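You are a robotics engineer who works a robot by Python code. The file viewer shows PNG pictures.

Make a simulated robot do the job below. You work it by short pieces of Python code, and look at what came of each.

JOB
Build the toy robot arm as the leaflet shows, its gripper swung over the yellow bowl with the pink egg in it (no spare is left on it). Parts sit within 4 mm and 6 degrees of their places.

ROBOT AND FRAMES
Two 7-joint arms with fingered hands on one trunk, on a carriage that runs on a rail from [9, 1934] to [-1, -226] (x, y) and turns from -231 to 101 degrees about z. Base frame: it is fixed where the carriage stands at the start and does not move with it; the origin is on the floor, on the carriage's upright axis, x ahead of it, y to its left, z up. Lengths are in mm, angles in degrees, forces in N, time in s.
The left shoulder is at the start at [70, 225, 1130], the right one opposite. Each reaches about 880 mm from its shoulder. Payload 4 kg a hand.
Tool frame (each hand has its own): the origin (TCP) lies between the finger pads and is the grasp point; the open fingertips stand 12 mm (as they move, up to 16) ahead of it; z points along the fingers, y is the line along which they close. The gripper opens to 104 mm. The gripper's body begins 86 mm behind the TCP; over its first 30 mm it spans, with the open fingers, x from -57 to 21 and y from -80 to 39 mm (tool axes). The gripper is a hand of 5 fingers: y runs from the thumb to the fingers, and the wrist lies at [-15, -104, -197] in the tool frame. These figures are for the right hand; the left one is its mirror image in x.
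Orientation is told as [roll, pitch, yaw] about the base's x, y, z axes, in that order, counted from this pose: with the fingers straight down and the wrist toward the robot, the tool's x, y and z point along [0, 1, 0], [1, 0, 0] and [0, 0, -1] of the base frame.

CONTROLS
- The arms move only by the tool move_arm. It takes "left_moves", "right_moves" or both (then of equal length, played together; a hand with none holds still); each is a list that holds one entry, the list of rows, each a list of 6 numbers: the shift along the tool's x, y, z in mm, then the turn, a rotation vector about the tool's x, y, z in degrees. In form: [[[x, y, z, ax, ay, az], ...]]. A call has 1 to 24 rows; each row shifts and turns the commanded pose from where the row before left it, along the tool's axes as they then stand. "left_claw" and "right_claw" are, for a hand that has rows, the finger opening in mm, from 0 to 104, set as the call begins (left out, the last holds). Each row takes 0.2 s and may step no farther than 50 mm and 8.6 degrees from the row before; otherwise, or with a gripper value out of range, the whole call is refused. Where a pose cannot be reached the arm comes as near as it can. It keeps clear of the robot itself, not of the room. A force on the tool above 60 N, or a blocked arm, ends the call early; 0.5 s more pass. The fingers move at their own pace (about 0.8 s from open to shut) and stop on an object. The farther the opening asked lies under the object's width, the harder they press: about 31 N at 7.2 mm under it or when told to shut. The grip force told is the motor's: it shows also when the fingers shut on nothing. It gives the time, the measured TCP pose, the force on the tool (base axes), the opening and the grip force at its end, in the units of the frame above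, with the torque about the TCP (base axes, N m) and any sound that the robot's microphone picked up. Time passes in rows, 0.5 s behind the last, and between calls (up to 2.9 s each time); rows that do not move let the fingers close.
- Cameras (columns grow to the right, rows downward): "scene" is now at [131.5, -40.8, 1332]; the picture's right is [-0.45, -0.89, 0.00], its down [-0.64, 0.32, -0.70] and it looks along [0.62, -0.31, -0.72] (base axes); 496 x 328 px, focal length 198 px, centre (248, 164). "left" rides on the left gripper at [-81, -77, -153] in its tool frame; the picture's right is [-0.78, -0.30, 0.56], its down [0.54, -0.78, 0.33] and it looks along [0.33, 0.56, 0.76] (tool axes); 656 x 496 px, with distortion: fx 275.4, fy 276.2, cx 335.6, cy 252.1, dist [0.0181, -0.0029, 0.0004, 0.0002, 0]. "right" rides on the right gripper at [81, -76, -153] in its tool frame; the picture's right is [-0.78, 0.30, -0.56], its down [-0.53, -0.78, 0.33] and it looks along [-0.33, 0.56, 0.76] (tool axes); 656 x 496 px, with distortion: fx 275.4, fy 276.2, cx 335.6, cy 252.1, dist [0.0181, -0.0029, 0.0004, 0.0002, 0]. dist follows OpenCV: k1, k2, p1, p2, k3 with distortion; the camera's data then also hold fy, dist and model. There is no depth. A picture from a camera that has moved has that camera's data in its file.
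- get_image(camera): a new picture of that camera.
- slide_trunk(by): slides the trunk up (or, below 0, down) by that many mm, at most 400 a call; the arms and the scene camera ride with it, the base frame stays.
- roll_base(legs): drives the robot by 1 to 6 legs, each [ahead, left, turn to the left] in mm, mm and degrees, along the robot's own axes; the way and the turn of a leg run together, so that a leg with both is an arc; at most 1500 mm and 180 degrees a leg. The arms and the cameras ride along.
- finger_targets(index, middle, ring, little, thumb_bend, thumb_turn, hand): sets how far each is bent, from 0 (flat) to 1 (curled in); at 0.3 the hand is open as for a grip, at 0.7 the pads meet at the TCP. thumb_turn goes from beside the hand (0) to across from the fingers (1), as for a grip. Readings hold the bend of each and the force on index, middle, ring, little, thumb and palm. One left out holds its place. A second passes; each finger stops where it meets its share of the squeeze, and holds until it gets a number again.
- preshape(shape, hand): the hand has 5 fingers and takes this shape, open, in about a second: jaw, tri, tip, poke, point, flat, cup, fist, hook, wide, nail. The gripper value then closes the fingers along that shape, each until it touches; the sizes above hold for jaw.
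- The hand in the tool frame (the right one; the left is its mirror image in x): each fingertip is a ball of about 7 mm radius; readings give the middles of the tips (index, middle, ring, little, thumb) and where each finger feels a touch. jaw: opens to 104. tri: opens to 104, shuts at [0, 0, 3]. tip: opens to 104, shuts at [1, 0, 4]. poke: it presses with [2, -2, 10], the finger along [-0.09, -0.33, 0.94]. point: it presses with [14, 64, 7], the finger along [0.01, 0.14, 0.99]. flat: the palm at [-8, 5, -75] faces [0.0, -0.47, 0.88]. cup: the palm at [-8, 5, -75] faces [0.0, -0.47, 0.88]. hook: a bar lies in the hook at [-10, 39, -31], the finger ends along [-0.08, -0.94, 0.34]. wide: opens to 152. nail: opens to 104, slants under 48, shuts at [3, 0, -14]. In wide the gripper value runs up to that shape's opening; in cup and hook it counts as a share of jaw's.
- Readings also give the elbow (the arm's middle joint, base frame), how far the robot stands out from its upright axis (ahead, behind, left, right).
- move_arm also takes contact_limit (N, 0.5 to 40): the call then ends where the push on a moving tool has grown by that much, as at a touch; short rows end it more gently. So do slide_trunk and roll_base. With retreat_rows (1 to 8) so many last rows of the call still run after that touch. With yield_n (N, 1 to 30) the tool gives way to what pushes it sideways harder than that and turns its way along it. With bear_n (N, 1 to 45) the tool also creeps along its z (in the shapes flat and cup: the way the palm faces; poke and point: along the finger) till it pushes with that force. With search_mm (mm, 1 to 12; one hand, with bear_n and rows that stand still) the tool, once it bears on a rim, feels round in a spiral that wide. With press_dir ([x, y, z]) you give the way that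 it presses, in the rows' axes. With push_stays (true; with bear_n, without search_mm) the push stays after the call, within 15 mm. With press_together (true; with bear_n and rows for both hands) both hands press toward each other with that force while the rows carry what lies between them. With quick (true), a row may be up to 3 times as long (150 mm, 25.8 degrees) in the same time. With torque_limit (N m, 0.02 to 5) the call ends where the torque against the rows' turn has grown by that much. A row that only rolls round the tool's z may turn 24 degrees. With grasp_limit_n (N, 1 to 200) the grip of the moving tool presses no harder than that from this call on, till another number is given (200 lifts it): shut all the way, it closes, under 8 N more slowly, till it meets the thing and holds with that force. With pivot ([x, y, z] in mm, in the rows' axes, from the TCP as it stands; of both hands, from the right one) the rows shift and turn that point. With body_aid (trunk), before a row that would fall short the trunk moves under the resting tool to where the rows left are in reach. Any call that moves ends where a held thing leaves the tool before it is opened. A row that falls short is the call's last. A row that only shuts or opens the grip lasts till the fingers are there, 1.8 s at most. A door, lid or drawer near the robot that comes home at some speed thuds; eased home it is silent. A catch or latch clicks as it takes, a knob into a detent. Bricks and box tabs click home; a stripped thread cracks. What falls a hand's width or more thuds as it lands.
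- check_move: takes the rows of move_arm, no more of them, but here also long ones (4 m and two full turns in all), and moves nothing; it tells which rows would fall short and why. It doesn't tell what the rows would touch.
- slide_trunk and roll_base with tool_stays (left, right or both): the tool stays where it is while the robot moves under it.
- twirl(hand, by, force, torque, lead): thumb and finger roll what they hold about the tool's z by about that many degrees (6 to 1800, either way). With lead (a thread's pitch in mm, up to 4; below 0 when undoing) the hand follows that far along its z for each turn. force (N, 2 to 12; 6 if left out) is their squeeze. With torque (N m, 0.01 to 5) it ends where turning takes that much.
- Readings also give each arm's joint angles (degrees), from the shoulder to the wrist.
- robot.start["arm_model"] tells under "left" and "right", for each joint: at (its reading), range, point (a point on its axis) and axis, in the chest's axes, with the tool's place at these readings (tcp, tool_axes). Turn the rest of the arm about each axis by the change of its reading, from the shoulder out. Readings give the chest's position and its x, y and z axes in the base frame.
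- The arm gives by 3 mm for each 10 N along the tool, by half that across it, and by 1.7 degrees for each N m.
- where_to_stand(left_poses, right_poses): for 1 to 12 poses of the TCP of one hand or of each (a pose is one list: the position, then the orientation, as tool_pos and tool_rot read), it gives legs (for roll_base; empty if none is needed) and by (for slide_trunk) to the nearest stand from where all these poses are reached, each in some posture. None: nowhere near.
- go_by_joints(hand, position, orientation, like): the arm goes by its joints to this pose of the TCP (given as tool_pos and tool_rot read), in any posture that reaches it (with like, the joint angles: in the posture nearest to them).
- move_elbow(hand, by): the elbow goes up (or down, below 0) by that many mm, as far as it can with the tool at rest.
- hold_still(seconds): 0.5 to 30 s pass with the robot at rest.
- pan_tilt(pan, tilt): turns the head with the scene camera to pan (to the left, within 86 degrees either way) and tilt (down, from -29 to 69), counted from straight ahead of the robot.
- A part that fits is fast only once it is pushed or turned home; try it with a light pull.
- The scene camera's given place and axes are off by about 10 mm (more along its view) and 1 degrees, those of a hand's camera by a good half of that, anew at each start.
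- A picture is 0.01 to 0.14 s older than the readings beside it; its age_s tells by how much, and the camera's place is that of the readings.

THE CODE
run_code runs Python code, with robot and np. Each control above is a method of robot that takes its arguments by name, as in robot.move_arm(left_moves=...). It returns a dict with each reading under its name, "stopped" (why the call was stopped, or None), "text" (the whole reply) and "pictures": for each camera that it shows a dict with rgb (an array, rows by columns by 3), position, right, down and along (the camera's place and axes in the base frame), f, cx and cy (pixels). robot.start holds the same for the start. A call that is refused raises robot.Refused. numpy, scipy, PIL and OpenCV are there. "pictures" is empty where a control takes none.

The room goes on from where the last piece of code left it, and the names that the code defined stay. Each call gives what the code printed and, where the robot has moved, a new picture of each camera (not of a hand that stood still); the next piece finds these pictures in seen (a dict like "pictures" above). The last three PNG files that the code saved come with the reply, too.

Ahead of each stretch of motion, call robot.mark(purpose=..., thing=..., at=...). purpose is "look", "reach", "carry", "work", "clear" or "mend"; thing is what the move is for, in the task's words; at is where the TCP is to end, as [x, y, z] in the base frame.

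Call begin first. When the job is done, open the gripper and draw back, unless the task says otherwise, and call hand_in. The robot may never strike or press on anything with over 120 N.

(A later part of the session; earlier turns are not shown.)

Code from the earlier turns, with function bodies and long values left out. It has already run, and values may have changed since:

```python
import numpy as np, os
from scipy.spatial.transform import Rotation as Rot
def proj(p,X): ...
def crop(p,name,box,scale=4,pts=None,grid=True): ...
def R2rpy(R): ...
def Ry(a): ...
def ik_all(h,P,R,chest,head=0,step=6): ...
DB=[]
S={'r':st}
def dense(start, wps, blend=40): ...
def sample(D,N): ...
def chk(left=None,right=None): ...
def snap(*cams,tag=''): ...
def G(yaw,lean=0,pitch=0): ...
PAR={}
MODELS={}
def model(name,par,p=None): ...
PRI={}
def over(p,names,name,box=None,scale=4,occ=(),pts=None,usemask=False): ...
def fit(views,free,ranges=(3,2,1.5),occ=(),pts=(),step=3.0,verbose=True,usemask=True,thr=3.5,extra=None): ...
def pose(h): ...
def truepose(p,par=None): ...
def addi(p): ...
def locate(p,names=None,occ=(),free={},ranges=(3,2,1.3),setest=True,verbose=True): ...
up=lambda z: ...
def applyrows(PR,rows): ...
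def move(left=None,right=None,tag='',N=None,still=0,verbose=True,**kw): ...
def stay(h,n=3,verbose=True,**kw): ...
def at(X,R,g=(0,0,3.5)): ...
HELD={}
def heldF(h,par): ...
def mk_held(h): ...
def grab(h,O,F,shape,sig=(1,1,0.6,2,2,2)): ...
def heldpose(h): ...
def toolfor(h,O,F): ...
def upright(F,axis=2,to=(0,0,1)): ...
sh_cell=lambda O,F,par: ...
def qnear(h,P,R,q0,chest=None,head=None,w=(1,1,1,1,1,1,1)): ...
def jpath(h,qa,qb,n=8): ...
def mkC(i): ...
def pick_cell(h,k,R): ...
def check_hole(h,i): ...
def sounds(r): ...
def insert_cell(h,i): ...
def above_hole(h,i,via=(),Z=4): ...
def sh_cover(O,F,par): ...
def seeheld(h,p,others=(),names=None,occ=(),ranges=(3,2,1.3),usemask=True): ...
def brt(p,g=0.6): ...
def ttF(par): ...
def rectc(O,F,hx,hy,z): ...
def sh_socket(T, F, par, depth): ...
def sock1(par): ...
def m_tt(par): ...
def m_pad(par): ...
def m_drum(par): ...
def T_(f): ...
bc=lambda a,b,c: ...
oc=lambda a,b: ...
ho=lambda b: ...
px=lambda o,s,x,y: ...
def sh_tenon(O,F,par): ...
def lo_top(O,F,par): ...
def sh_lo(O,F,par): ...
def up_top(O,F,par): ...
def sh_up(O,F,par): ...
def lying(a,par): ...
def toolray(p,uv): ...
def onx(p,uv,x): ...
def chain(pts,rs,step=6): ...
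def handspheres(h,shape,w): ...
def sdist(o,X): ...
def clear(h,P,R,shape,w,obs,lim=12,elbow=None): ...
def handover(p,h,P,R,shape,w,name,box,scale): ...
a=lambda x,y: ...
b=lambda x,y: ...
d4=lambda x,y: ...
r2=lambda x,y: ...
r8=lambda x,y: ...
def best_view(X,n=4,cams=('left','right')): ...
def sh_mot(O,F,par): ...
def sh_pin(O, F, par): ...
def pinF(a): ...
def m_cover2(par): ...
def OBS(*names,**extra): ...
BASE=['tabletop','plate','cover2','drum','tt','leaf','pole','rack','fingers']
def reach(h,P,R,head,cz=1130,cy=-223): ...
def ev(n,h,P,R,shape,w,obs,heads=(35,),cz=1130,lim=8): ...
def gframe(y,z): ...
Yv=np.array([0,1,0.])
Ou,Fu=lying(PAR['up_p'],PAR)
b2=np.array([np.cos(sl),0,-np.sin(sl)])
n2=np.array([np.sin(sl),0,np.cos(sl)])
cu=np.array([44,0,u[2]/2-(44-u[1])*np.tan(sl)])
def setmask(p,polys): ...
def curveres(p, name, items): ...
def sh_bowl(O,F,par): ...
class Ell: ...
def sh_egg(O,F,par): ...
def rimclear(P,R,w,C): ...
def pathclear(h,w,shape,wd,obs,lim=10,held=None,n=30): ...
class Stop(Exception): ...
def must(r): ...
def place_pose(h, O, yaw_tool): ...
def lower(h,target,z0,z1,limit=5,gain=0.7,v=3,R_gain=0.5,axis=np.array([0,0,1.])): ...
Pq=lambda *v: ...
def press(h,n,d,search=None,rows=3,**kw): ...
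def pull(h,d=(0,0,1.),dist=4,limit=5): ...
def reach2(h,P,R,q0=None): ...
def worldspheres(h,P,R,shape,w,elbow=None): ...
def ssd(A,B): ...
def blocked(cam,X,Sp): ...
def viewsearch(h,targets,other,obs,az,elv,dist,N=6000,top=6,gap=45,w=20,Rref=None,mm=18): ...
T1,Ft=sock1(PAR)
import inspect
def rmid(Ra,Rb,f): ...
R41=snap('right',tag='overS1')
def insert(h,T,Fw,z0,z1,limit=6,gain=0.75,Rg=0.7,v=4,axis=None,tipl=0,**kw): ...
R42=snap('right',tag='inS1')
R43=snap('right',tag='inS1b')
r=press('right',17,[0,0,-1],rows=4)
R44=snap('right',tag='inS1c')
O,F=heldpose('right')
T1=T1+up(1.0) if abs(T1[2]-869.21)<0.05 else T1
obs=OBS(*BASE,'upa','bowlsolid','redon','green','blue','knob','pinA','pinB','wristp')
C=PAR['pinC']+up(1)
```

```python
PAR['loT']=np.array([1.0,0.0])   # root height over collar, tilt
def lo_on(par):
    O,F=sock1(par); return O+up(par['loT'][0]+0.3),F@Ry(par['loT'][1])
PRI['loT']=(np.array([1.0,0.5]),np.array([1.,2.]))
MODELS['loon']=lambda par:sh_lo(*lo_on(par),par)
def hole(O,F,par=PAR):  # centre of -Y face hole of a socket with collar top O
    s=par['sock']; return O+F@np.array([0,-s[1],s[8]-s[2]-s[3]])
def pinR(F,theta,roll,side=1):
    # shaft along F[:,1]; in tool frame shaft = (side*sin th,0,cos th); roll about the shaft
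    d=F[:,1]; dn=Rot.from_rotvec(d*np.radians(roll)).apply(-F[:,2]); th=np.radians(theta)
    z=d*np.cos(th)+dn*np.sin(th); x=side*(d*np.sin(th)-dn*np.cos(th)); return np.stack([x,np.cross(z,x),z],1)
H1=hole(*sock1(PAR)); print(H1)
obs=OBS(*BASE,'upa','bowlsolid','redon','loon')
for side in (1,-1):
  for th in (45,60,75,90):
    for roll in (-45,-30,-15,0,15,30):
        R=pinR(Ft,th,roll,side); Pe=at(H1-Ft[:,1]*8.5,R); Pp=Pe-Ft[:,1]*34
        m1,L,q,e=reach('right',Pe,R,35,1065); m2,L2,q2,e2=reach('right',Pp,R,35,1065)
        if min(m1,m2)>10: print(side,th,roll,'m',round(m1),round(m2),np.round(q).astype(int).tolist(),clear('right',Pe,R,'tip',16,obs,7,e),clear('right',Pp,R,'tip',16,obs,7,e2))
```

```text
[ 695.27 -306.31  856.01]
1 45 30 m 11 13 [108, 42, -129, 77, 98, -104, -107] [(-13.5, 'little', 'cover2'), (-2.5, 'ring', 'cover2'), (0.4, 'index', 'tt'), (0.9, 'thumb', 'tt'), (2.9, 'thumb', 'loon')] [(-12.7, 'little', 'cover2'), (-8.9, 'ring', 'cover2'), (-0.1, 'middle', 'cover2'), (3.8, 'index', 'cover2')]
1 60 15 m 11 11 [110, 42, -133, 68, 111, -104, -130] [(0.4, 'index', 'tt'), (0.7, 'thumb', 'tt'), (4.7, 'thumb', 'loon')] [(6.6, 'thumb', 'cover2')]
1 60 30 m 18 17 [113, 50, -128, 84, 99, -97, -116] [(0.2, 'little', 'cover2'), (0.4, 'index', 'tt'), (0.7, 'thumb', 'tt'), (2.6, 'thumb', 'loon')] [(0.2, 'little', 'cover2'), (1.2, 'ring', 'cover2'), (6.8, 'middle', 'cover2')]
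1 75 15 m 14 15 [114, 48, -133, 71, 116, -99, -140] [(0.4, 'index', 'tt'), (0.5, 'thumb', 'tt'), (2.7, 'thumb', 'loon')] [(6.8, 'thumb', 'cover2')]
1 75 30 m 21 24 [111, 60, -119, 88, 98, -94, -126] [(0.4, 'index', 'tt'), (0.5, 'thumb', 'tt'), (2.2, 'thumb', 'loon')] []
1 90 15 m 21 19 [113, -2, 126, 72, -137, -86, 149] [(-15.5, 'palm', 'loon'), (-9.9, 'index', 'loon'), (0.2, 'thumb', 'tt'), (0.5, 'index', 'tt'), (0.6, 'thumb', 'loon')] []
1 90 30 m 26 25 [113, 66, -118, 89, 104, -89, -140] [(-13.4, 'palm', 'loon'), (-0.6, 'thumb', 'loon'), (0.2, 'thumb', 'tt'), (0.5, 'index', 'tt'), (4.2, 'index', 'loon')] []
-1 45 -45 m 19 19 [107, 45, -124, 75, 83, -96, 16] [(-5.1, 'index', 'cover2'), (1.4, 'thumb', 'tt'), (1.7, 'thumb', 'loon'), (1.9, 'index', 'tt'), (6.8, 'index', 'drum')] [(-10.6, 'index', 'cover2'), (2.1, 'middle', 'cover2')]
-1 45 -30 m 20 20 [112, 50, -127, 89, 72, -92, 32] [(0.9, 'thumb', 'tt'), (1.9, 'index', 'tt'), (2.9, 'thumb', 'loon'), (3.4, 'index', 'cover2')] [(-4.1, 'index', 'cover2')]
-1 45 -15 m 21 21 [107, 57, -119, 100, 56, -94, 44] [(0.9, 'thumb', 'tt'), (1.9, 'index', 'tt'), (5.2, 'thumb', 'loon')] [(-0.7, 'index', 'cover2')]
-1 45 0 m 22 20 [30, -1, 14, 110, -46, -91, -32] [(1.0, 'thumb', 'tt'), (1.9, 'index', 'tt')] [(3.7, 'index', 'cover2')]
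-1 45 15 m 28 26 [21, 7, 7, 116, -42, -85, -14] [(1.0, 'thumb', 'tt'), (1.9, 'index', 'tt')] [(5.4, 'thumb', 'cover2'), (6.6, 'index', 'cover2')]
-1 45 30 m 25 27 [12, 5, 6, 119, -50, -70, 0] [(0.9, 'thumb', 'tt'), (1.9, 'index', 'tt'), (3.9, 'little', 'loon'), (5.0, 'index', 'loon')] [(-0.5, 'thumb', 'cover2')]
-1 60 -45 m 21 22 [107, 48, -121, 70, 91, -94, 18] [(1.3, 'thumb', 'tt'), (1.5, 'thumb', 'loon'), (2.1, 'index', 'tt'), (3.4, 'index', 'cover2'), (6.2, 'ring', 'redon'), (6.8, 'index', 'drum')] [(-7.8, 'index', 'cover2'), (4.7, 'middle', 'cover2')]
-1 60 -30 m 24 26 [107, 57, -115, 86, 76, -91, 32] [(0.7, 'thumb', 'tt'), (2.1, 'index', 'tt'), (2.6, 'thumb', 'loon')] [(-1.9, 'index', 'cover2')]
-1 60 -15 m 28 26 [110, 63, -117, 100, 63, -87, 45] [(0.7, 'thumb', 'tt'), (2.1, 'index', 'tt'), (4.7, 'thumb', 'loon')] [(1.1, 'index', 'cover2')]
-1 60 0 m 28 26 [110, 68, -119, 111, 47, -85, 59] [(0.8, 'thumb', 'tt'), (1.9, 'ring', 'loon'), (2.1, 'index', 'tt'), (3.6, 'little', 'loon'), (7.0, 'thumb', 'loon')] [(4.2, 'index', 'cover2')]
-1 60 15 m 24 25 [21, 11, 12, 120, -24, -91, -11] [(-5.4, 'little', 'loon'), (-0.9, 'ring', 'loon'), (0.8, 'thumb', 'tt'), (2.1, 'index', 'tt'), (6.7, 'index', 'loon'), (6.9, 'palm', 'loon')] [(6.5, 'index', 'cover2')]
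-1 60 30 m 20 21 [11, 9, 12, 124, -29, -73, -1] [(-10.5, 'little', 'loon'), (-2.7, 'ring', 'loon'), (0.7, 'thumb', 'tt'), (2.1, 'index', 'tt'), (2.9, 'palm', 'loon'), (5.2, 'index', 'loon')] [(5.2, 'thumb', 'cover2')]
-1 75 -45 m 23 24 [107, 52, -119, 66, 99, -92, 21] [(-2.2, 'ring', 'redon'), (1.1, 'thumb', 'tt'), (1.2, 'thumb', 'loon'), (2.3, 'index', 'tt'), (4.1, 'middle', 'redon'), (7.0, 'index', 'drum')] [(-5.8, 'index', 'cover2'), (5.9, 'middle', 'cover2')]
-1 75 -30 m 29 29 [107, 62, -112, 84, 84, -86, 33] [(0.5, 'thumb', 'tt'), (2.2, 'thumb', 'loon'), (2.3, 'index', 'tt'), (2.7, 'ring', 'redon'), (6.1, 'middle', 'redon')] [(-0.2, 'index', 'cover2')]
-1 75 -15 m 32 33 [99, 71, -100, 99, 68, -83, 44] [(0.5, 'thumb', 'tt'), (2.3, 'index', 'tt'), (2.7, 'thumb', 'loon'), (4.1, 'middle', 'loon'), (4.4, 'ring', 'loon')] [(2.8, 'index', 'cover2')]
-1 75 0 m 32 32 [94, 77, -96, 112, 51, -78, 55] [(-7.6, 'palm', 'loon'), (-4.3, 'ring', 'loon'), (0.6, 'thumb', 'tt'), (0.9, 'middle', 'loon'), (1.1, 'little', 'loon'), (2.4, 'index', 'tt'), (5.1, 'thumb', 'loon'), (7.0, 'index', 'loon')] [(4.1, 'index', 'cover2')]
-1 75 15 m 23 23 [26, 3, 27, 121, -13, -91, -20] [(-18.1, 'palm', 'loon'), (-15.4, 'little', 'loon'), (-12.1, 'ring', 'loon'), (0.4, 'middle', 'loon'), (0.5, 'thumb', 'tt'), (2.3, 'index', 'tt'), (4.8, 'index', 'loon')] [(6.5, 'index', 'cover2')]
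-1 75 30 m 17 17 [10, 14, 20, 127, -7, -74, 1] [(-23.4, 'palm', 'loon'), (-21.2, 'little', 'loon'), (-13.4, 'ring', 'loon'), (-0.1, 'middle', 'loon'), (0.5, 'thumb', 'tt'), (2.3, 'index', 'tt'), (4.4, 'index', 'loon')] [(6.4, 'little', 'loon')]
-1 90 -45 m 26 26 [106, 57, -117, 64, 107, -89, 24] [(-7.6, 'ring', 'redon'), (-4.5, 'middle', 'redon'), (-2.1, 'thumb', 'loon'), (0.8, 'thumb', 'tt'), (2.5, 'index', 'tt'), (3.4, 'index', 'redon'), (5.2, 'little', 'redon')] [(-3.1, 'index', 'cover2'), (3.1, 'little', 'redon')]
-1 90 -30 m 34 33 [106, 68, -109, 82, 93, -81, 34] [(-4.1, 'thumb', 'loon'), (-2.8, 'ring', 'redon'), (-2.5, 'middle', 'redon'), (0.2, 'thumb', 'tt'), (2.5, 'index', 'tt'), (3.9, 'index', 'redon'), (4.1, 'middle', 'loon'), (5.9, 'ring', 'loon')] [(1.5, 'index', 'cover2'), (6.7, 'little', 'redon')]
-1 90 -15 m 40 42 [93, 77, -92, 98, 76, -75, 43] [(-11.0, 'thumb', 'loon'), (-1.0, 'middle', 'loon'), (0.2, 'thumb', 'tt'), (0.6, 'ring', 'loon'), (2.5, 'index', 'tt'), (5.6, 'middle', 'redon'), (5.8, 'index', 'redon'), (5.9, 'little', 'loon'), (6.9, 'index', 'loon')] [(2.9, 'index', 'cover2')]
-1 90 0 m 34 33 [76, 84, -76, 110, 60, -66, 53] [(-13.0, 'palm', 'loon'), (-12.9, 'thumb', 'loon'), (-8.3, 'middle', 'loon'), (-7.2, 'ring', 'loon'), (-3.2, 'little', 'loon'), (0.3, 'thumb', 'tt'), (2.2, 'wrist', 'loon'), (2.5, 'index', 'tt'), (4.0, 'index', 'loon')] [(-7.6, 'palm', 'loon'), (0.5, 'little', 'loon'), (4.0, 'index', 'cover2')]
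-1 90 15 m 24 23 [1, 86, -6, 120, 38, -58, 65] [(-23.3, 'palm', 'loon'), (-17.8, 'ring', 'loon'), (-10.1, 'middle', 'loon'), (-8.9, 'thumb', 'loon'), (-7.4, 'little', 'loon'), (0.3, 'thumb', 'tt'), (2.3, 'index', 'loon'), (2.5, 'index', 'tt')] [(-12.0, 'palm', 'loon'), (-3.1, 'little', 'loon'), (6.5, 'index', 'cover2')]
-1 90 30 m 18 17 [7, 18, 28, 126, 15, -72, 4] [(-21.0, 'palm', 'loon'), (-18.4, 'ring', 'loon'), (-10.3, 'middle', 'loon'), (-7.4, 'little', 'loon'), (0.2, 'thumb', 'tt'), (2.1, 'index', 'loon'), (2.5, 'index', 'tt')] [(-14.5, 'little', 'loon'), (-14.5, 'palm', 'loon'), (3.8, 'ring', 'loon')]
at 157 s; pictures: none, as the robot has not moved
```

```python
print(cu,n2,b2,Yv,Ou,Fu)
def Rup(lean): 
    a=np.radians(lean); return gframe(-n2,-Yv*np.cos(a)-b2*np.sin(a))
tt0=PAR['tt'][0]
for H in (-165,-155,-145,-135,-125):
    PAR['tt'][0]=H; O2,F2=lo_on(PAR); T2=lo_top(O2,F2,PAR)+up(1.3)
    obs=OBS(*BASE,'bowlsolid','redon','loon')
    print('H',H)
    for lean in (0,15,25):
        Ru=Rup(lean); Pu=at(cu,Ru)
        M=F2@Fu.T; Pp=T2+M@(Pu-Ou); Rp=M@Ru
        s=''
        for hd in (20,35,50):
            m,L,q,e=reach('right',Pp,Rp,hd,1065); s+=' [h%d m%d L%d]'%(hd,m,L)
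        print('  up lean',lean,s,np.round(Pp),np.round(R2rpy(Rp)))
    Hh=hole(*sock1(PAR)); F=sock1(PAR)[1]
    for side,th,roll in ((-1,45,0),(-1,45,15),(1,75,30),(1,60,15),(1,60,0),(1,45,0),(1,45,15),(1,75,15)):
        R=pinR(F,th,roll,side); Pe=at(Hh-F[:,1]*10,R); Pp=Pe-F[:,1]*32
        m1,L,q,e=reach('right',Pe,R,35,1065); m2,L2,q2,e2=reach('right',Pp,R,35,1065)
        print('  pin',side,th,roll,'m',round(m1),round(m2),None if q is None else np.round(q).astype(int).tolist(),clear('right',Pe,R,'tip',16,obs,7,e),clear('right',Pp,R,'tip',16,obs,9,e2))
PAR['tt'][0]=tt0
```

```text
[44.    0.   -1.24] [0.42 0.   0.91] [ 0.91  0.   -0.42] [0. 1. 0.] [577.56 -98.87 793.21] [[ 0.  0. -1.]
 [-1.  0. -0.]
 [ 0.  1.  0.]]
H -165
  up lean 0  [h20 m-1 L1114] [h35 m-1 L1057] [h50 m-1 L1000] [ 556.  464. 1503.] [ 90. -25. 105.]
  up lean 15  [h20 m-1 L1104] [h35 m-1 L1047] [h50 m-1 L989] [ 555.  465. 1503.] [105. -25. 105.]
  up lean 25  [h20 m-1 L1093] [h35 m-1 L1036] [h50 m-1 L977] [ 555.  465. 1502.] [115. -25. 105.]
  pin -1 45 0 m 22 20 [30, -1, 14, 110, -46, -91, -32] [(2.5, 'thumb', 'tt'), (3.4, 'index', 'tt')] [(3.9, 'index', 'cover2')]
  pin -1 45 15 m 28 26 [20, 7, 7, 116, -42, -85, -15] [(2.5, 'thumb', 'tt'), (3.4, 'index', 'tt')] [(6.0, 'thumb', 'cover2'), (7.0, 'index', 'cover2')]
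  pin 1 75 30 m 21 24 [111, 60, -119, 88, 98, -94, -127] [(1.9, 'index', 'tt'), (2.0, 'thumb', 'tt'), (3.7, 'thumb', 'loon')] []
  pin 1 60 15 m 11 11 [110, 42, -133, 69, 111, -104, -130] [(1.9, 'index', 'tt'), (2.2, 'thumb', 'tt'), (6.1, 'thumb', 'loon')] [(6.9, 'thumb', 'cover2'), (8.3, 'little', 'cover2')]
  pin 1 60 0 m 6 4 [90, -9, 99, 50, -134, -109, 165] [(1.9, 'index', 'tt'), (2.3, 'thumb', 'tt')] [(4.1, 'thumb', 'cover2')]
  pin 1 45 0 m 1 0 [80, -11, 83, 46, -130, -114, 171] [(-0.2, 'little', 'cover2'), (2.0, 'index', 'tt'), (2.5, 'thumb', 'tt')] [(-0.2, 'little', 'cover2'), (3.5, 'thumb', 'cover2'), (5.2, 'ring', 'cover2')]
  pin 1 45 15 m 6 6 [108, 33, -141, 63, 112, -107, -123] [(-7.0, 'little', 'cover2'), (1.9, 'index', 'tt'), (2.1, 'ring', 'cover2'), (2.4, 'thumb', 'tt'), (6.3, 'thumb', 'loon')] [(-7.0, 'little', 'cover2'), (-1.9, 'ring', 'cover2'), (6.7, 'thumb', 'cover2'), (8.0, 'middle', 'cover2'), (8.4, 'index', 'cover2')]
  pin 1 75 15 m 15 15 [114, 48, -132, 72, 116, -99, -140] [(1.9, 'index', 'tt'), (2.0, 'thumb', 'tt'), (4.1, 'thumb', 'loon')] [(7.2, 'thumb', 'cover2')]
H -155
  up lean 0  [h20 m-1 L1047] [h35 m-1 L992] [h50 m-1 L935] [ 422.  428. 1503.] [ 90. -25. 115.]
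  up lean 15  [h20 m-1 L1034] [h35 m-1 L979] [h50 m-1 L921] [ 421.  428. 1503.] [105. -25. 115.]
  up lean 25  [h20 m-1 L1022] [h35 m-1 L966] [h50 m-1 L908] [ 421.  428. 1502.] [115. -25. 115.]
  pin -1 45 0 m 23 22 [100, 67, -112, 116, 34, -92, 49] [(2.5, 'thumb', 'tt'), (3.4, 'index', 'tt')] [(4.2, 'index', 'cover2')]
  pin -1 45 15 m 22 22 [16, 8, 10, 122, -31, -81, -22] [(2.5, 'thumb', 'tt'), (3.4, 'index', 'tt')] [(7.7, 'index', 'cover2')]
  pin 1 75 30 m 21 22 [113, 62, -120, 92, 96, -94, -135] [(1.9, 'index', 'tt'), (2.0, 'thumb', 'tt'), (3.7, 'thumb', 'loon')] []
  pin 1 60 15 m 12 11 [113, 44, -133, 76, 106, -103, -134] [(1.9, 'index', 'tt'), (2.2, 'thumb', 'tt'), (6.1, 'thumb', 'loon')] [(7.6, 'thumb', 'cover2')]
  pin 1 60 0 m 10 7 [97, -13, 113, 60, -149, -96, 160] [(1.9, 'index', 'tt'), (2.3, 'thumb', 'tt')] [(4.7, 'thumb', 'cover2')]
  pin 1 45 0 m 6 3 [71, -17, 66, 59, -121, -109, 156] [(0.3, 'little', 'cover2'), (2.0, 'index', 'tt'), (2.5, 'thumb', 'tt')] [(2.4, 'little', 'cover2'), (3.7, 'thumb', 'cover2'), (5.2, 'ring', 'cover2')]
  pin 1 45 15 m 7 9 [108, 37, -135, 73, 102, -108, -124] [(-5.5, 'little', 'cover2'), (1.9, 'index', 'tt'), (2.4, 'thumb', 'tt'), (6.3, 'thumb', 'loon')] [(-2.4, 'little', 'cover2'), (-1.6, 'ring', 'cover2'), (7.3, 'thumb', 'cover2'), (8.1, 'middle', 'cover2')]
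  pin 1 75 15 m 14 15 [116, 50, -133, 77, 111, -99, -146] [(1.9, 'index', 'tt'), (2.0, 'thumb', 'tt'), (4.1, 'thumb', 'loon')] [(7.8, 'thumb', 'cover2')]
H -145
  up lean 0  [h20 m-1 L974] [h35 m-1 L921] [h50 m-1 L866] [ 296.  368. 1503.] [ 90. -25. 125.]
  up lean 15  [h20 m-1 L958] [h35 m-1 L906] [h50 m-1 L850] [ 296.  368. 1503.] [105. -25. 125.]
  up lean 25  [h20 m-1 L944] [h35 m-1 L891] [h50 m-1 L835] [ 295.  369. 1502.] [115. -25. 125.]
  pin -1 45 0 m 23 22 [23, 6, 15, 121, -22, -92, -44] [(2.5, 'thumb', 'tt'), (3.4, 'index', 'tt')] [(5.7, 'index', 'cover2')]
  pin -1 45 15 m 18 16 [12, 10, 14, 126, -17, -78, -29] [(2.5, 'thumb', 'tt'), (3.4, 'index', 'tt')] []
  pin 1 75 30 m 23 21 [115, 64, -122, 96, 93, -92, -143] [(1.9, 'index', 'tt'), (2.0, 'thumb', 'tt'), (3.7, 'thumb', 'loon')] []
  pin 1 60 15 m 13 13 [115, 46, -134, 84, 101, -101, -139] [(1.9, 'index', 'tt'), (2.2, 'thumb', 'tt'), (6.1, 'thumb', 'loon')] []
  pin 1 60 0 m 6 7 [102, -17, 121, 69, -157, -84, 156] [(1.9, 'index', 'tt'), (2.3, 'thumb', 'tt')] [(6.6, 'thumb', 'cover2')]
  pin 1 45 0 m 5 4 [60, -18, 48, 70, -110, -108, 142] [(2.0, 'index', 'tt'), (2.5, 'thumb', 'tt'), (6.3, 'little', 'cover2')] [(4.8, 'thumb', 'cover2'), (7.9, 'little', 'cover2'), (8.8, 'ring', 'cover2')]
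  pin 1 45 15 m 10 8 [111, 40, -135, 83, 96, -105, -127] [(1.9, 'index', 'tt'), (2.4, 'thumb', 'tt'), (3.6, 'little', 'cover2'), (6.3, 'thumb', 'loon')] [(5.5, 'ring', 'cover2'), (6.8, 'little', 'cover2')]
  pin 1 75 15 m 14 16 [117, 51, -133, 82, 107, -98, -152] [(1.9, 'index', 'tt'), (2.0, 'thumb', 'tt'), (4.1, 'thumb', 'loon')] []
H -135
  up lean 0  [h20 m-1 L896] [h35 m-1 L847] [h50 m-1 L795] [ 183.  288. 1503.] [ 90. -25. 135.]
  up lean 15  [h20 m-1 L878] [h35 m-1 L829] [h50 m-1 L776] [ 182.  288. 1503.] [105. -25. 135.]
  up lean 25  [h20 m-1 L862] [h35 m-1 L813] [h50 m-1 L760] [ 182.  288. 1502.] [115. -25. 135.]
  pin -1 45 0 m 20 17 [18, 13, 16, 124, -7, -92, -45] [(2.5, 'thumb', 'tt'), (3.4, 'index', 'tt')] [(8.8, 'index', 'cover2')]
  pin -1 45 15 m 15 12 [9, 13, 20, 129, -2, -75, -37] [(2.5, 'thumb', 'tt'), (3.4, 'index', 'tt')] []
  pin 1 75 30 m 20 22 [118, 66, -125, 99, 91, -91, -152] [(1.9, 'index', 'tt'), (2.0, 'thumb', 'tt'), (3.7, 'thumb', 'loon')] []
  pin 1 60 15 m 12 14 [113, 51, -128, 91, 92, -103, -144] [(1.9, 'index', 'tt'), (2.2, 'thumb', 'tt'), (6.1, 'thumb', 'loon')] []
  pin 1 60 0 m 7 6 [113, 40, -137, 78, 102, -108, -154] [(1.9, 'index', 'tt'), (2.3, 'thumb', 'tt')] []
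  pin 1 45 0 m 5 4 [49, -14, 31, 81, -97, -110, 130] [(2.0, 'index', 'tt'), (2.5, 'thumb', 'tt')] [(7.5, 'thumb', 'cover2')]
  pin 1 45 15 m 10 10 [114, 43, -137, 91, 91, -103, -130] [(1.9, 'index', 'tt'), (2.4, 'thumb', 'tt'), (6.3, 'thumb', 'loon')] []
  pin 1 75 15 m 14 16 [114, 56, -126, 87, 99, -101, -158] [(1.9, 'index', 'tt'), (2.0, 'thumb', 'tt'), (4.1, 'thumb', 'loon')] []
H -125
  up lean 0  [h20 m-1 L815] [h35 m-1 L771] [h50 m-1 L723] [  85.  189. 1503.] [ 90. -25. 145.]
  up lean 15  [h20 m-1 L794] [h35 m-1 L750] [h50 m-1 L701] [  85.  189. 1503.] [105. -25. 145.]
  up lean 25  [h20 m-1 L776] [h35 m-1 L733] [h50 m-1 L684] [  84.  189. 1502.] [115. -25. 145.]
  pin -1 45 0 m 18 13 [15, 16, 21, 126, 6, -90, -52] [(2.5, 'thumb', 'tt'), (3.4, 'index', 'tt')] []
  pin -1 45 15 m 15 10 [6, 16, 26, 129, 14, -73, -45] [(2.5, 'thumb', 'tt'), (3.4, 'index', 'tt')] []
  pin 1 75 30 m 11 16 [122, 68, -129, 102, 89, -89, -161] [(1.9, 'index', 'tt'), (2.0, 'thumb', 'tt'), (3.7, 'thumb', 'loon')] []
  pin 1 60 15 m 14 12 [116, 54, -130, 97, 87, -101, -150] [(1.9, 'index', 'tt'), (2.2, 'thumb', 'tt'), (6.1, 'thumb', 'loon')] []
  pin 1 60 0 m 9 8 [115, 42, -138, 87, 96, -106, -157] [(1.9, 'index', 'tt'), (2.3, 'thumb', 'tt')] []
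  pin 1 45 0 m 9 6 [42, -14, 25, 90, -91, -106, 120] [(2.0, 'index', 'tt'), (2.5, 'thumb', 'tt')] []
  pin 1 45 15 m 11 10 [113, 49, -132, 99, 80, -104, -135] [(1.9, 'index', 'tt'), (2.4, 'thumb', 'tt'), (6.3, 'thumb', 'loon')] []
  pin 1 75 15 m 8 12 [121, -14, 135, 92, -156, -56, 129] [(1.9, 'index', 'tt'), (2.0, 'thumb', 'tt'), (4.1, 'thumb', 'loon')] []
at 157 s; pictures: none, as the robot has not moved
```

```python
for H in (-165,-155,-145,-135,-125):
    PAR['tt'][0]=H; O2,F2=lo_on(PAR); T2=lo_top(O2,F2,PAR)+up(1.3)
    obs=OBS(*BASE,'bowlsolid','redon','loon')
    print('H',H)
    for lean in (0,15,25):
        Rl=Rup(lean); Pp=at(T2+F2@cu,F2@Rl); Rp=F2@Rl
        s=''
        for hd in (20,35,50):
            m,L,q,e=reach('right',Pp,Rp,hd,1065); s+=' [h%d m%d L%d]'%(hd,m,L)
        m,L,q,e=reach('right',Pp,Rp,35,1065)
        print('  up lean',lean,s,np.round(Pp),np.round(R2rpy(Rp)),None if q is None else np.round(q),clear('right',Pp,Rp,'tri',18,obs,10,e))
PAR['tt'][0]=tt0
obs=OBS(*BASE,'bowlsolid','redon','loon')
for lean in (0,15,25):
    Rl=Rup(lean); ev('pick %d'%lean,'right',at(Ou+Fu@cu,Fu@Rl),Fu@Rl,'tri',40,obs,cz=1065,lim=12)
```

```text
H -165
  up lean 0  [h20 m39 L491] [h35 m33 L464] [h50 m20 L461] [ 618. -345.  969.] [90. 65. 15.] [-27.  66.  49.  98. 120. -82.  92.] [(3.8, 'index', 'loon')]
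  up lean 15  [h20 m42 L446] [h35 m36 L422] [h50 m27 L422] [ 617. -345.  969.] [105.  65.  15.] [-29.  56.  54. 107. 113. -73. 105.] [(7.4, 'index', 'loon')]
  up lean 25  [h20 m34 L416] [h35 m29 L392] [h50 m30 L394] [ 617. -345.  969.] [115.  65.  15.] [-33.  51.  57. 114. 108. -65. 113.] [(7.8, 'index', 'loon')]
H -155
  up lean 0  [h20 m31 L534] [h35 m28 L507] [h50 m17 L502] [ 624. -358.  969.] [90. 65. 25.] [-29.  74.  44.  87. 130. -87.  78.] [(3.8, 'index', 'loon')]
  up lean 15  [h20 m39 L493] [h35 m34 L469] [h50 m21 L468] [ 623. -359.  969.] [105.  65.  25.] [-27.  62.  50.  97. 121. -81.  93.] [(7.4, 'index', 'loon')]
  up lean 25  [h20 m46 L463] [h35 m38 L441] [h50 m25 L442] [ 622. -359.  969.] [115.  65.  25.] [-26.  54.  53. 103. 115. -76. 102.] [(7.8, 'index', 'loon')]
H -145
  up lean 0  [h20 m22 L576] [h35 m21 L548] [h50 m13 L542] [ 632. -371.  969.] [90. 65. 35.] [-31.  86.  35.  75. 142. -92.  62.] [(3.8, 'index', 'loon')]
  up lean 15  [h20 m31 L539] [h35 m28 L515] [h50 m17 L513] [ 631. -371.  969.] [105.  65.  35.] [-26.  71.  43.  85. 132. -87.  80.] [(7.4, 'index', 'loon')]
  up lean 25  [h20 m37 L512] [h35 m33 L489] [h50 m21 L490] [ 630. -371.  969.] [115.  65.  35.] [-28.  63.  49.  91. 127. -81.  89.] [(7.8, 'index', 'loon')]
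H -135
  up lean 0  [h20 m12 L616] [h35 m13 L587] [h50 m11 L578] [ 642. -382.  969.] [90. 65. 45.] [ 100.   84. -103.   62.  148. -101.   50.] [(3.8, 'index', 'loon')]
  up lean 15  [h20 m21 L585] [h35 m19 L559] [h50 m12 L555] [ 641. -382.  969.] [105.  65.  45.] [-12.  79.  22.  71. 140. -95.  67.] [(7.4, 'index', 'loon')]
  up lean 25  [h20 m27 L560] [h35 m26 L536] [h50 m15 L535] [ 640. -383.  969.] [115.  65.  45.] [-24.  72.  39.  78. 137. -89.  76.] [(7.8, 'index', 'loon')]
H -125
  up lean 0  [h20 m-1 L654] [h35 m3 L623] [h50 m3 L612] [ 653. -391.  969.] [90. 65. 55.] [ 111.   72. -128.   46.  157. -111.   34.] [(3.8, 'index', 'loon')]
  up lean 15  [h20 m9 L628] [h35 m11 L600] [h50 m7 L594] [ 653. -391.  969.] [105.  65.  55.] [  72.   83.  -74.   56.  150. -104.   52.] [(7.4, 'index', 'loon')]
  up lean 25  [h20 m16 L606] [h35 m16 L581] [h50 m8 L577] [ 652. -392.  969.] [115.  65.  55.] [  4.  81.   3.  64. 144. -99.  64.] [(7.8, 'index', 'loon')]
pick 0:  [h35 m21 L354 [102, 62, -118, 122, 47, -64, 85]] [(6.4, 'index', 'tabletop'), (6.4, 'middle', 'tabletop'), (6.6, 'thumb', 'tabletop')]
pick 15:  [h35 m22 L357 [98, 71, -115, 122, 48, -48, 84]] [(4.1, 'middle', 'tabletop'), (6.6, 'thumb', 'tabletop'), (8.7, 'index', 'tabletop'), (9.7, 'little', 'cover2')]
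pick 25:  [h35 m23 L364 [103, 74, -123, 120, 50, -35, 86]] [(-4.2, 'little', 'cover2'), (-2.3, 'palm', 'cover2'), (2.6, 'middle', 'tabletop'), (6.5, 'thumb', 'tabletop'), (10.3, 'index', 'tabletop'), (11.3, 'ring', 'cover2')]
at 157 s; pictures: none, as the robot has not moved
```

```python
def bestviews(X,n=8,cams=('left','right')):
    out=[]
    for p in DB:
        if p['cam'] not in cams: continue
        try: uv=np.array(proj(p,np.array(X,float))).ravel()[:2]
        except Exception as e: continue
        d=np.array(X)-np.array(p['position']); 
        if d@np.array(p['along'])>0 and 5<uv[0]<650 and 5<uv[1]<490: out.append((round(float(d@np.array(p['along']))),round(float(np.linalg.norm(d))),p['id'],p['cam'],p['tag'],np.round(uv).astype(int).tolist()))
    return sorted(out)[:n]
def montage(ids,X,name,half=30,scale=6,models=None,cols=3):
    from PIL import Image
    ims=[]
    for i in ids:
        p=DB[i]; uv=np.array(proj(p,np.array(X,float))).ravel()[:2].astype(int); box=(uv[0]-half,uv[1]-half,uv[0]+half,uv[1]+half); box=tuple(int(b) for b in box)
        if models: over(p,models,'/tmp/t.png',box,scale); ims.append(Image.open('/tmp/t.png').copy())
        else: ims.append(crop(p,'/tmp/t.png',box,scale))
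    w,h=ims[0].size; M=Image.new('RGB',(w*min(cols,len(ims)),h*((len(ims)+cols-1)//cols)))
    for k,im in enumerate(ims): M.paste(im,((k%cols)*w,(k//cols)*h))
    M.save(name)
bv=bestviews(PAR['pinC']); print(bv)
montage([b[2] for b in bv[:6]],PAR['pinC'],'a.png',36,6)
bv=bestviews(PAR['pinA'][:3]); print(bv)
montage([b[2] for b in bv[:6]],PAR['pinA'][:3]+[6,12,0],'b.png',36,6)
```

```text
[(237, 353, 45, 'right', 'bowldown', [620, 371]), (250, 362, 44, 'right', 'overring', [602, 378]), (274, 345, 46, 'right', 'preegg', [502, 388]), (275, 401, 39, 'right', 'turned', [541, 467]), (457, 514, 9, 'right', 'way1', [408, 376]), (488, 631, 32, 'left', 'overcells', [306, 25]), (555, 557, 6, 'right', 'rolled', [338, 226]), (628, 657, 1, 'right', 'start', [414, 282])]
[(164, 209, 50, 'right', 'eggfree', [222, 441]), (166, 210, 48, 'right', 'egglow', [223, 437]), (174, 220, 47, 'right', 'overbowl', [217, 434]), (176, 223, 51, 'right', 'aboveEgg', [212, 429]), (233, 256, 45, 'right', 'bowldown', [422, 342]), (245, 269, 44, 'right', 'overring', [414, 350]), (269, 363, 13, 'right', 'grip1', [436, 485]), (270, 327, 39, 'right', 'turned', [371, 440])]
at 157 s; pictures: a.png, t.png, b.png
```

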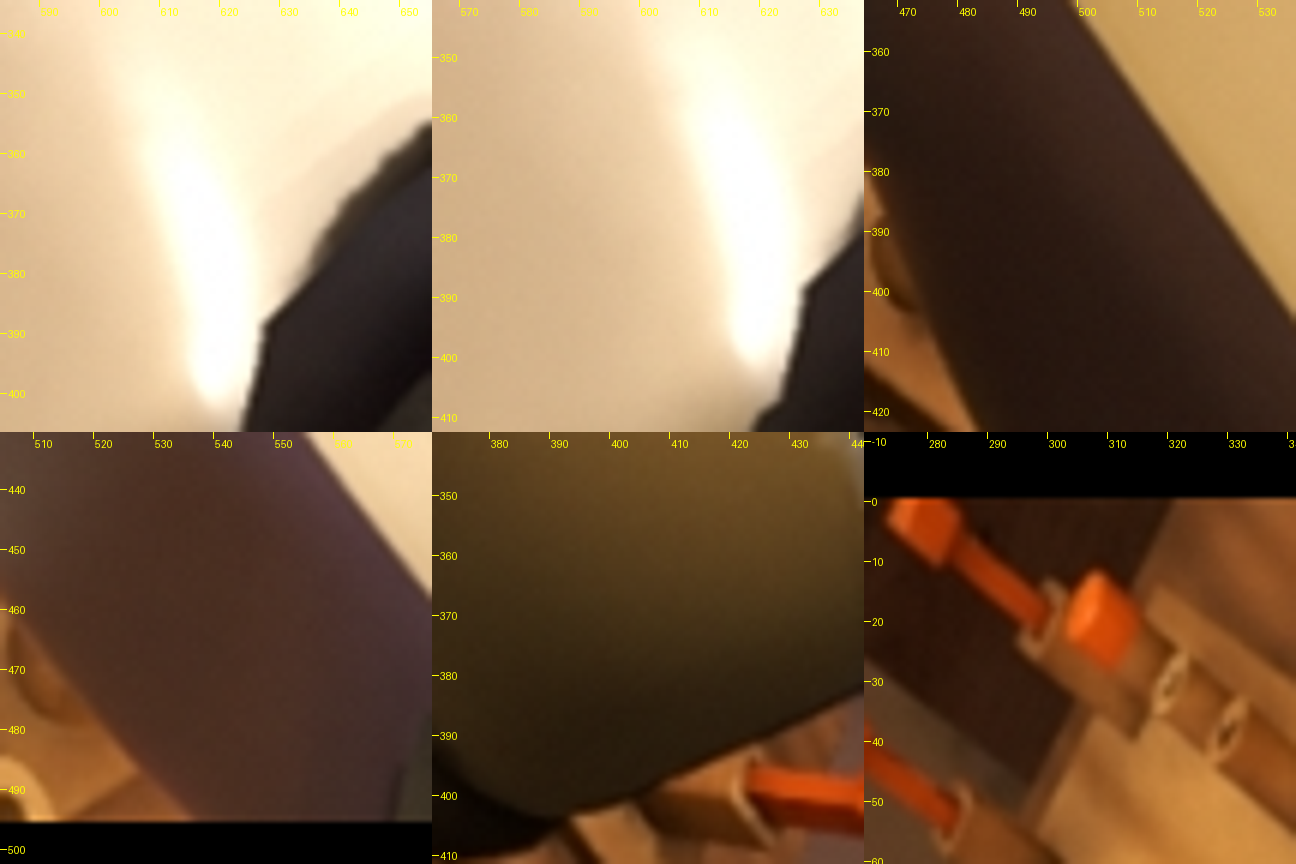

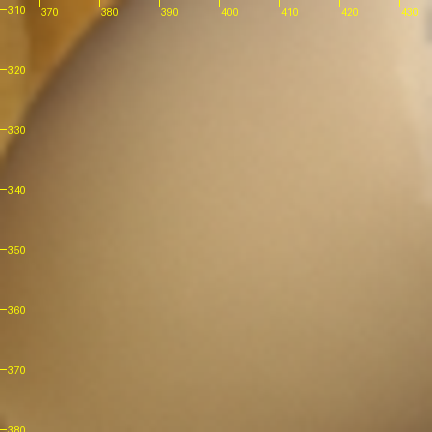

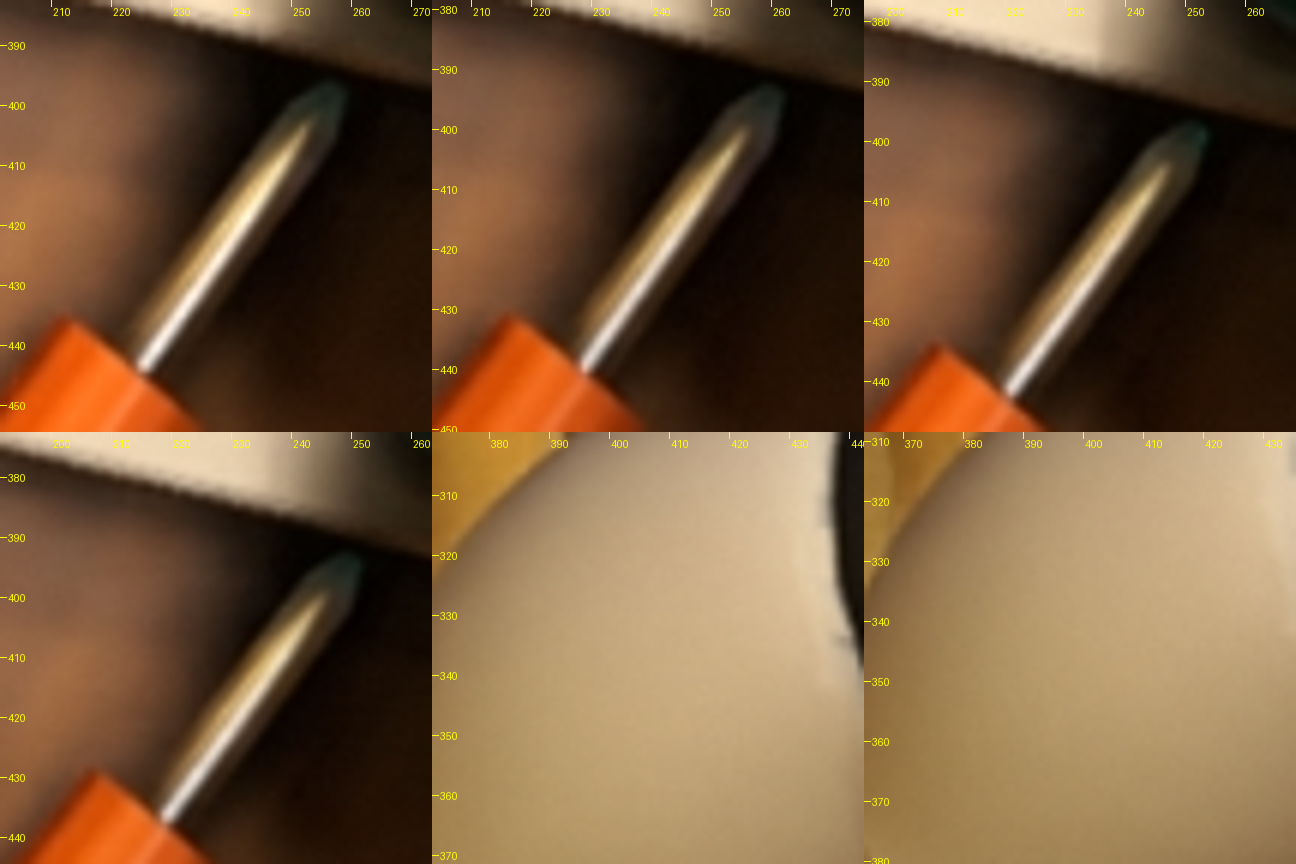

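```python
obs=OBS(*BASE,'upa','bowlsolid','redon','green','blue','knob','pinA','pinB','wristp','loon','pinC')
P0,R0_=pose('right')
RC=G(-110,45); PC=at(PAR['pinC']+up(1),RC); Ppre=PC-RC[:,2]*45+up(45)
w=[(P0-R0_[:,2]*60,R0_,15),(np.array([640,-520,965.]),rmid(R0_,RC,0.35),35),(np.array([590,-670,950.]),rmid(R0_,RC,0.85),35),(Ppre,RC,25)]
print(np.degrees(Rot.from_matrix(RC@R0_.T).magnitude()))
pathclear('right',w,'tri',46,obs,14)
r=chk(right=w)
def joints_along(h,w,q=None,head=None,n=12,start=None):
    D=dense(start or pose(h),w); Ps,Rs=sample(D,n); q=np.array(S['r'][h+'_joint angles']) if q is None else np.array(q,float)
    head=S['r']['robot x, y, heading'][2] if head is None else head
    for p_,r_ in zip(Ps,Rs):
        qs,el,L=ik_all(h,p_,r_,np.array(S['r']['chest position']),head,step=3)
        if len(qs)==0: print('none');continue
        i=np.argmin(((qs-q)**2).sum(1)); q=qs[i]; print(np.round(p_),np.round(q),np.round(el[i]),round(L))
    return q
joints_along('right',w)
print(clear('right',Ppre,RC,'tip',104,obs,30))
```

```text
131.5908003761579
path: [(4.2, ('index', 'loon'), 1), (5.1, ('middle', 'loon'), 0), (11.8, ('thumb', 'loon'), 0)]
check (24 rows): every row is in reach
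right fingertips at the last pose, as now bent (base frame): [[582.0, -761.0, 912.0], [570.0, -758.0, 900.0], [522.0, -711.0, 937.0], [511.0, -706.0, 932.0], [589.0, -722.0, 907.0]]
[ 676. -345.  908.] [-23.  50.  37.  96. 139. -42. -32.] [ 281. -626.  863.] 472
[ 674. -374.  919.] [-25.  50.  43.  94. 139. -46. -31.] [ 275. -630.  866.] 479
[ 667. -409.  931.] [-33.  47.  51. 100. 136. -40. -24.] [ 241. -643.  870.] 457
[ 657. -453.  944.] [-50.  45.  61. 109. 134. -24. -13.] [ 188. -669.  905.] 416
[ 646. -497.  957.] [-63.  41.  69. 117. 107. -11.  23.] [ 145. -684.  945.] 380
[ 634. -536.  962.] [-44.  31.  72. 124.  61. -35.  62.] [ 137. -633.  854.] 348
[ 623. -570.  960.] [-37.  28.  75. 129.  43. -51.  77.] [ 145. -607.  823.] 321
[ 612. -603.  957.] [-33.  28.  75. 132.  30. -66.  88.] [ 159. -601.  815.] 304
[ 601. -637.  953.] [-32.  32.  74. 133.  19. -81.  97.] [ 180. -608.  821.] 300
[ 592. -670.  946.] [-30.  37.  72. 131.  11. -95. 104.] [ 206. -618.  832.] 312
[ 584. -716.  924.] [ -32.   40.   71.  124.    6. -101.  110.] [ 214. -628.  845.] 346
[ 580. -738.  911.] [ -33.   42.   70.  120.    4. -104.  113.] [ 218. -634.  853.] 367
[]
at 157 s; pictures: scene
```

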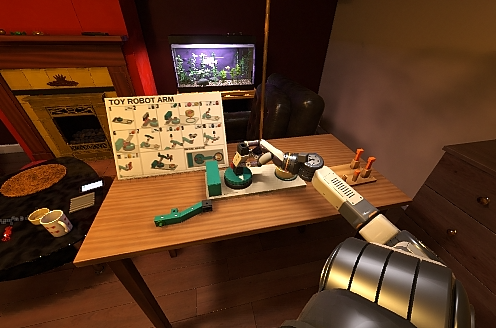

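```python
obs2=OBS(*BASE,'upa','bowlsolid','redon','green','blue','knob','pinA','pinB','wristp','loon')
for hd in (10,20,35):
    print('heading',hd)
    for yaw in (-75,-90,-110,-130):
        R=G(yaw,45); ev(' pickC %d'%yaw,'right',at(PAR['pinC']+up(1),R),R,'tip',36,obs2,heads=(hd,),cz=1065,lim=12)
    for roll in (0,10,20):
        R=pinR(Ft,45,roll,-1); ev(' ins roll %d'%roll,'right',at(H1-Ft[:,1]*10,R),R,'tip',16,obs2,heads=(hd,),cz=1065,lim=8)
    Rl=Rup(15); ev(' pickU','right',at(Ou+Fu@cu,Fu@Rl),Fu@Rl,'tri',40,OBS(*BASE,'loon'),heads=(hd,),cz=1065,lim=8)
    O2,F2=lo_on(PAR); T2=lo_top(O2,F2,PAR)+up(1.3); ev(' placeU','right',at(T2+F2@cu,F2@Rl),F2@Rl,'tri',18,obs2,heads=(hd,),cz=1065,lim=8)
    R=G(10); ev(' wrist','right',at([885,-390,805],R),R,'tri',40,OBS(*BASE),heads=(hd,),cz=1065,lim=8)
    R=G(0); ev(' blue','right',at([776.7,-671.8,795],R),R,'tri',40,OBS(*BASE),heads=(hd,),cz=1065,lim=8)
    R=G(0); ev(' finger','right',at([682,-797,870],R),R,'tip',40,OBS('tabletop'),heads=(hd,),cz=1065,lim=8)
```

```text
heading 10
 pickC -75:  [h10 m38 L430 [5, 32, 36, 106, 13, -73, 74]] [(3.6, 'index', 'fingers'), (11.9, 'thumb', 'rack')]
 pickC -90:  [h10 m36 L423 [18, 17, 38, 107, -13, -78, 72]] [(10.2, 'index', 'fingers'), (10.6, 'thumb', 'rack')]
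 pickC -110:  [h10 m31 L442 [27, 9, 35, 103, -39, -81, 86]] [(11.5, 'thumb', 'rack')]
 pickC -130:  [h10 m27 L486 [36, 5, 34, 92, -62, -86, 102]] []
 ins roll 0:  [h10 m28 L511 [99, 21, -114, 86, 46, -87, 52]] [(2.5, 'thumb', 'tt'), (3.4, 'index', 'tt')]
 ins roll 10:  [h10 m26 L490 [102, 20, -120, 91, 40, -86, 66]] [(2.5, 'thumb', 'tt'), (3.4, 'index', 'tt')]
 ins roll 20:  [h10 m27 L475 [39, 7, -35, 95, -35, -87, 11]] [(2.4, 'thumb', 'tt'), (3.4, 'index', 'tt'), (7.8, 'index', 'loon')]
 pickU:  [h10 m43 L452 [86, 34, -99, 101, 57, -49, 71]] [(4.1, 'middle', 'tabletop'), (6.6, 'thumb', 'tabletop')]
 placeU:  [h10 m48 L472 [44, 61, -33, 96, 115, -61, 104]] [(7.4, 'index', 'loon')]
 wrist:  [h10 m-1 L679 ] []
 blue:  [h10 m65 L622 [76, 56, -75, 46, 83, -49, -1]] []
 finger:  [h10 m58 L603 [83, 75, -79, 55, 94, -56, -13]] []
heading 20
 pickC -75:  [h20 m35 L418 [-12, 35, 53, 109, 20, -71, 76]] [(3.6, 'index', 'fingers'), (11.9, 'thumb', 'rack')]
 pickC -90:  [h20 m33 L407 [-5, 32, 46, 111, 1, -80, 90]] [(10.2, 'index', 'fingers'), (10.6, 'thumb', 'rack')]
 pickC -110:  [h20 m33 L421 [21, 14, 48, 108, -35, -81, 82]] [(11.5, 'thumb', 'rack')]
 pickC -130:  [h20 m30 L461 [35, 7, 49, 98, -62, -81, 95]] []
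 ins roll 0:  [h20 m24 L471 [102, 35, -117, 96, 46, -91, 56]] [(2.5, 'thumb', 'tt'), (3.4, 'index', 'tt')]
 ins roll 10:  [h20 m25 L450 [32, 2, -12, 101, -41, -89, -11]] [(2.5, 'thumb', 'tt'), (3.4, 'index', 'tt')]
 ins roll 20:  [h20 m29 L435 [28, 7, -17, 105, -42, -84, 0]] [(2.4, 'thumb', 'tt'), (3.4, 'index', 'tt'), (7.8, 'index', 'loon')]
 pickU:  [h20 m34 L412 [92, 48, -107, 110, 53, -47, 79]] [(4.1, 'middle', 'tabletop'), (6.6, 'thumb', 'tabletop')]
 placeU:  [h20 m41 L445 [11, 72, 0, 102, 120, -58, 102]] [(7.4, 'index', 'loon')]
 wrist:  [h20 m55 L644 [83, 37, -86, 32, 82, -49, 8]] []
 blue:  [h20 m68 L601 [71, 74, -77, 56, 87, -46, 2]] []
 finger:  [h20 m53 L591 [-8, 83, 21, 60, 86, -62, -14]] []
heading 35
 pickC -75:  [h35 m36 L420 [-28, 28, 78, 108, 28, -68, 71]] [(3.6, 'index', 'fingers'), (11.9, 'thumb', 'rack')]
 pickC -90:  [h35 m32 L403 [-31, 30, 71, 112, 12, -75, 95]] [(10.2, 'index', 'fingers'), (10.6, 'thumb', 'rack')]
 pickC -110:  [h35 m33 L407 [13, 19, 72, 111, -28, -80, 76]] [(11.5, 'thumb', 'rack')]
 pickC -130:  [h35 m38 L440 [33, 15, 72, 103, -60, -74, 86]] []
 ins roll 0:  [h35 m21 L413 [30, -1, 14, 110, -46, -91, -32]] [(2.5, 'thumb', 'tt'), (3.4, 'index', 'tt')]
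 ins roll 10:  [h35 m25 L392 [23, 7, 7, 114, -41, -90, -18]] [(2.5, 'thumb', 'tt'), (3.4, 'index', 'tt')]
 ins roll 20:  [h35 m26 L378 [18, 6, 6, 117, -45, -80, -10]] [(2.4, 'thumb', 'tt'), (3.4, 'index', 'tt'), (7.8, 'index', 'loon')]
 pickU:  [h35 m22 L357 [98, 71, -115, 122, 48, -48, 84]] [(4.1, 'middle', 'tabletop'), (6.6, 'thumb', 'tabletop')]
 placeU:  [h35 m36 L421 [-29, 56, 55, 108, 112, -73, 105]] [(7.4, 'index', 'loon')]
 wrist:  [h35 m64 L603 [74, 66, -75, 55, 74, -51, 17]] []
 blue:  [h35 m51 L585 [-13, 68, 40, 62, 62, -64, -7]] []
 finger:  [h35 m47 L592 [120, 55, 96, 60, -82, -68, -88]] []
at 157 s; pictures: none, as the robot has not moved
```

```python
P0,R0_=pose('right')
w=[(P0+up(2),R0_,2,0),(P0+up(2),R0_,2,0),(P0-R0_[:,2]*40+up(3),R0_,14),(P0-R0_[:,2]*75+up(15),rmid(R0_,RC,0.08),22)]
robot.mark(purpose='clear',thing='white lower link',at=[float(x) for x in w[-1][0]])
r=stay('right',2,right_claw=48)
P0,R0_=pose('right')
w=[(P0-R0_[:,2]*40+up(1),R0_,12),(P0-R0_[:,2]*75+up(15),rmid(R0_,RC,0.08),22)]
pathclear('right',w,'tri',48,obs,10)
r=must(move(right=w))
HELD['right']=None if False else HELD['right']
R45=snap('right',tag='lo_rel')
locate(R45,['plate','leaf','cover2','drum','tt','upa'],occ=['loon'])
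over(R45,['loon','tt','redon'],'a.png',(180,150,480,496),3.5)
```

```text
t 159.7 stopped: None chest [-1.4, -221.9, 1060.4] [3.4, -219.5, 34.8]
right [678.3, -327.1, 904.3] [64.1, -36.0, 12.1] F [-1.1, 0.3, 0.4] M [-0.01, 0.02, -0.03] w 48.4 gf 0.1 tri ff [0.0, 0.0, 0.1, 0.0, 0.0, 0.0] 
   q [-20.9, 49.3, 34.7, 97.0, 136.8, -39.8, -31.7] el [286.1, -620.1, 855.7]
   tips [[8.3, 30.9, 4.0], [-8.8, 32.3, 4.2], [0.6, -31.6, 2.6]]
path: [(5.5, ('index', 'loon'), 7), (6.1, ('middle', 'loon'), 4)]
  (off target by [-0.3   0.46 -7.03] 1.1 )
t 161.6 stopped: None chest [-1.2, -221.9, 1060.8] [3.4, -219.5, 34.8]
right [672.5, -397.3, 936.5] [65.1, -31.7, 1.9] F [1.1, 0.6, 0.5] M [-0.01, -0.01, 0.02] w 48.4 gf 0.1 tri ff [0.0, 0.1, 0.0, 0.0, 0.0, 0.1] 
   q [-35.7, 48.9, 50.6, 102.5, 134.1, -34.8, -20.0] el [244.8, -649.5, 881.5]
rms [(69, 657, 0.37)]
  i_69 [-0.    1.87 -0.48 -0.01  0.07 -0.02] +- [0.16 0.17 0.13 0.02 0.02 0.02]
  tool [ 672.13 -397.35  935.61] [ 65.13 -31.83   1.82] | minus est [-0.37 -0.05 -0.89] | minus reading [-0.37 -0.05 -0.89]
at 162 s; pictures: scene, right, a.png
```

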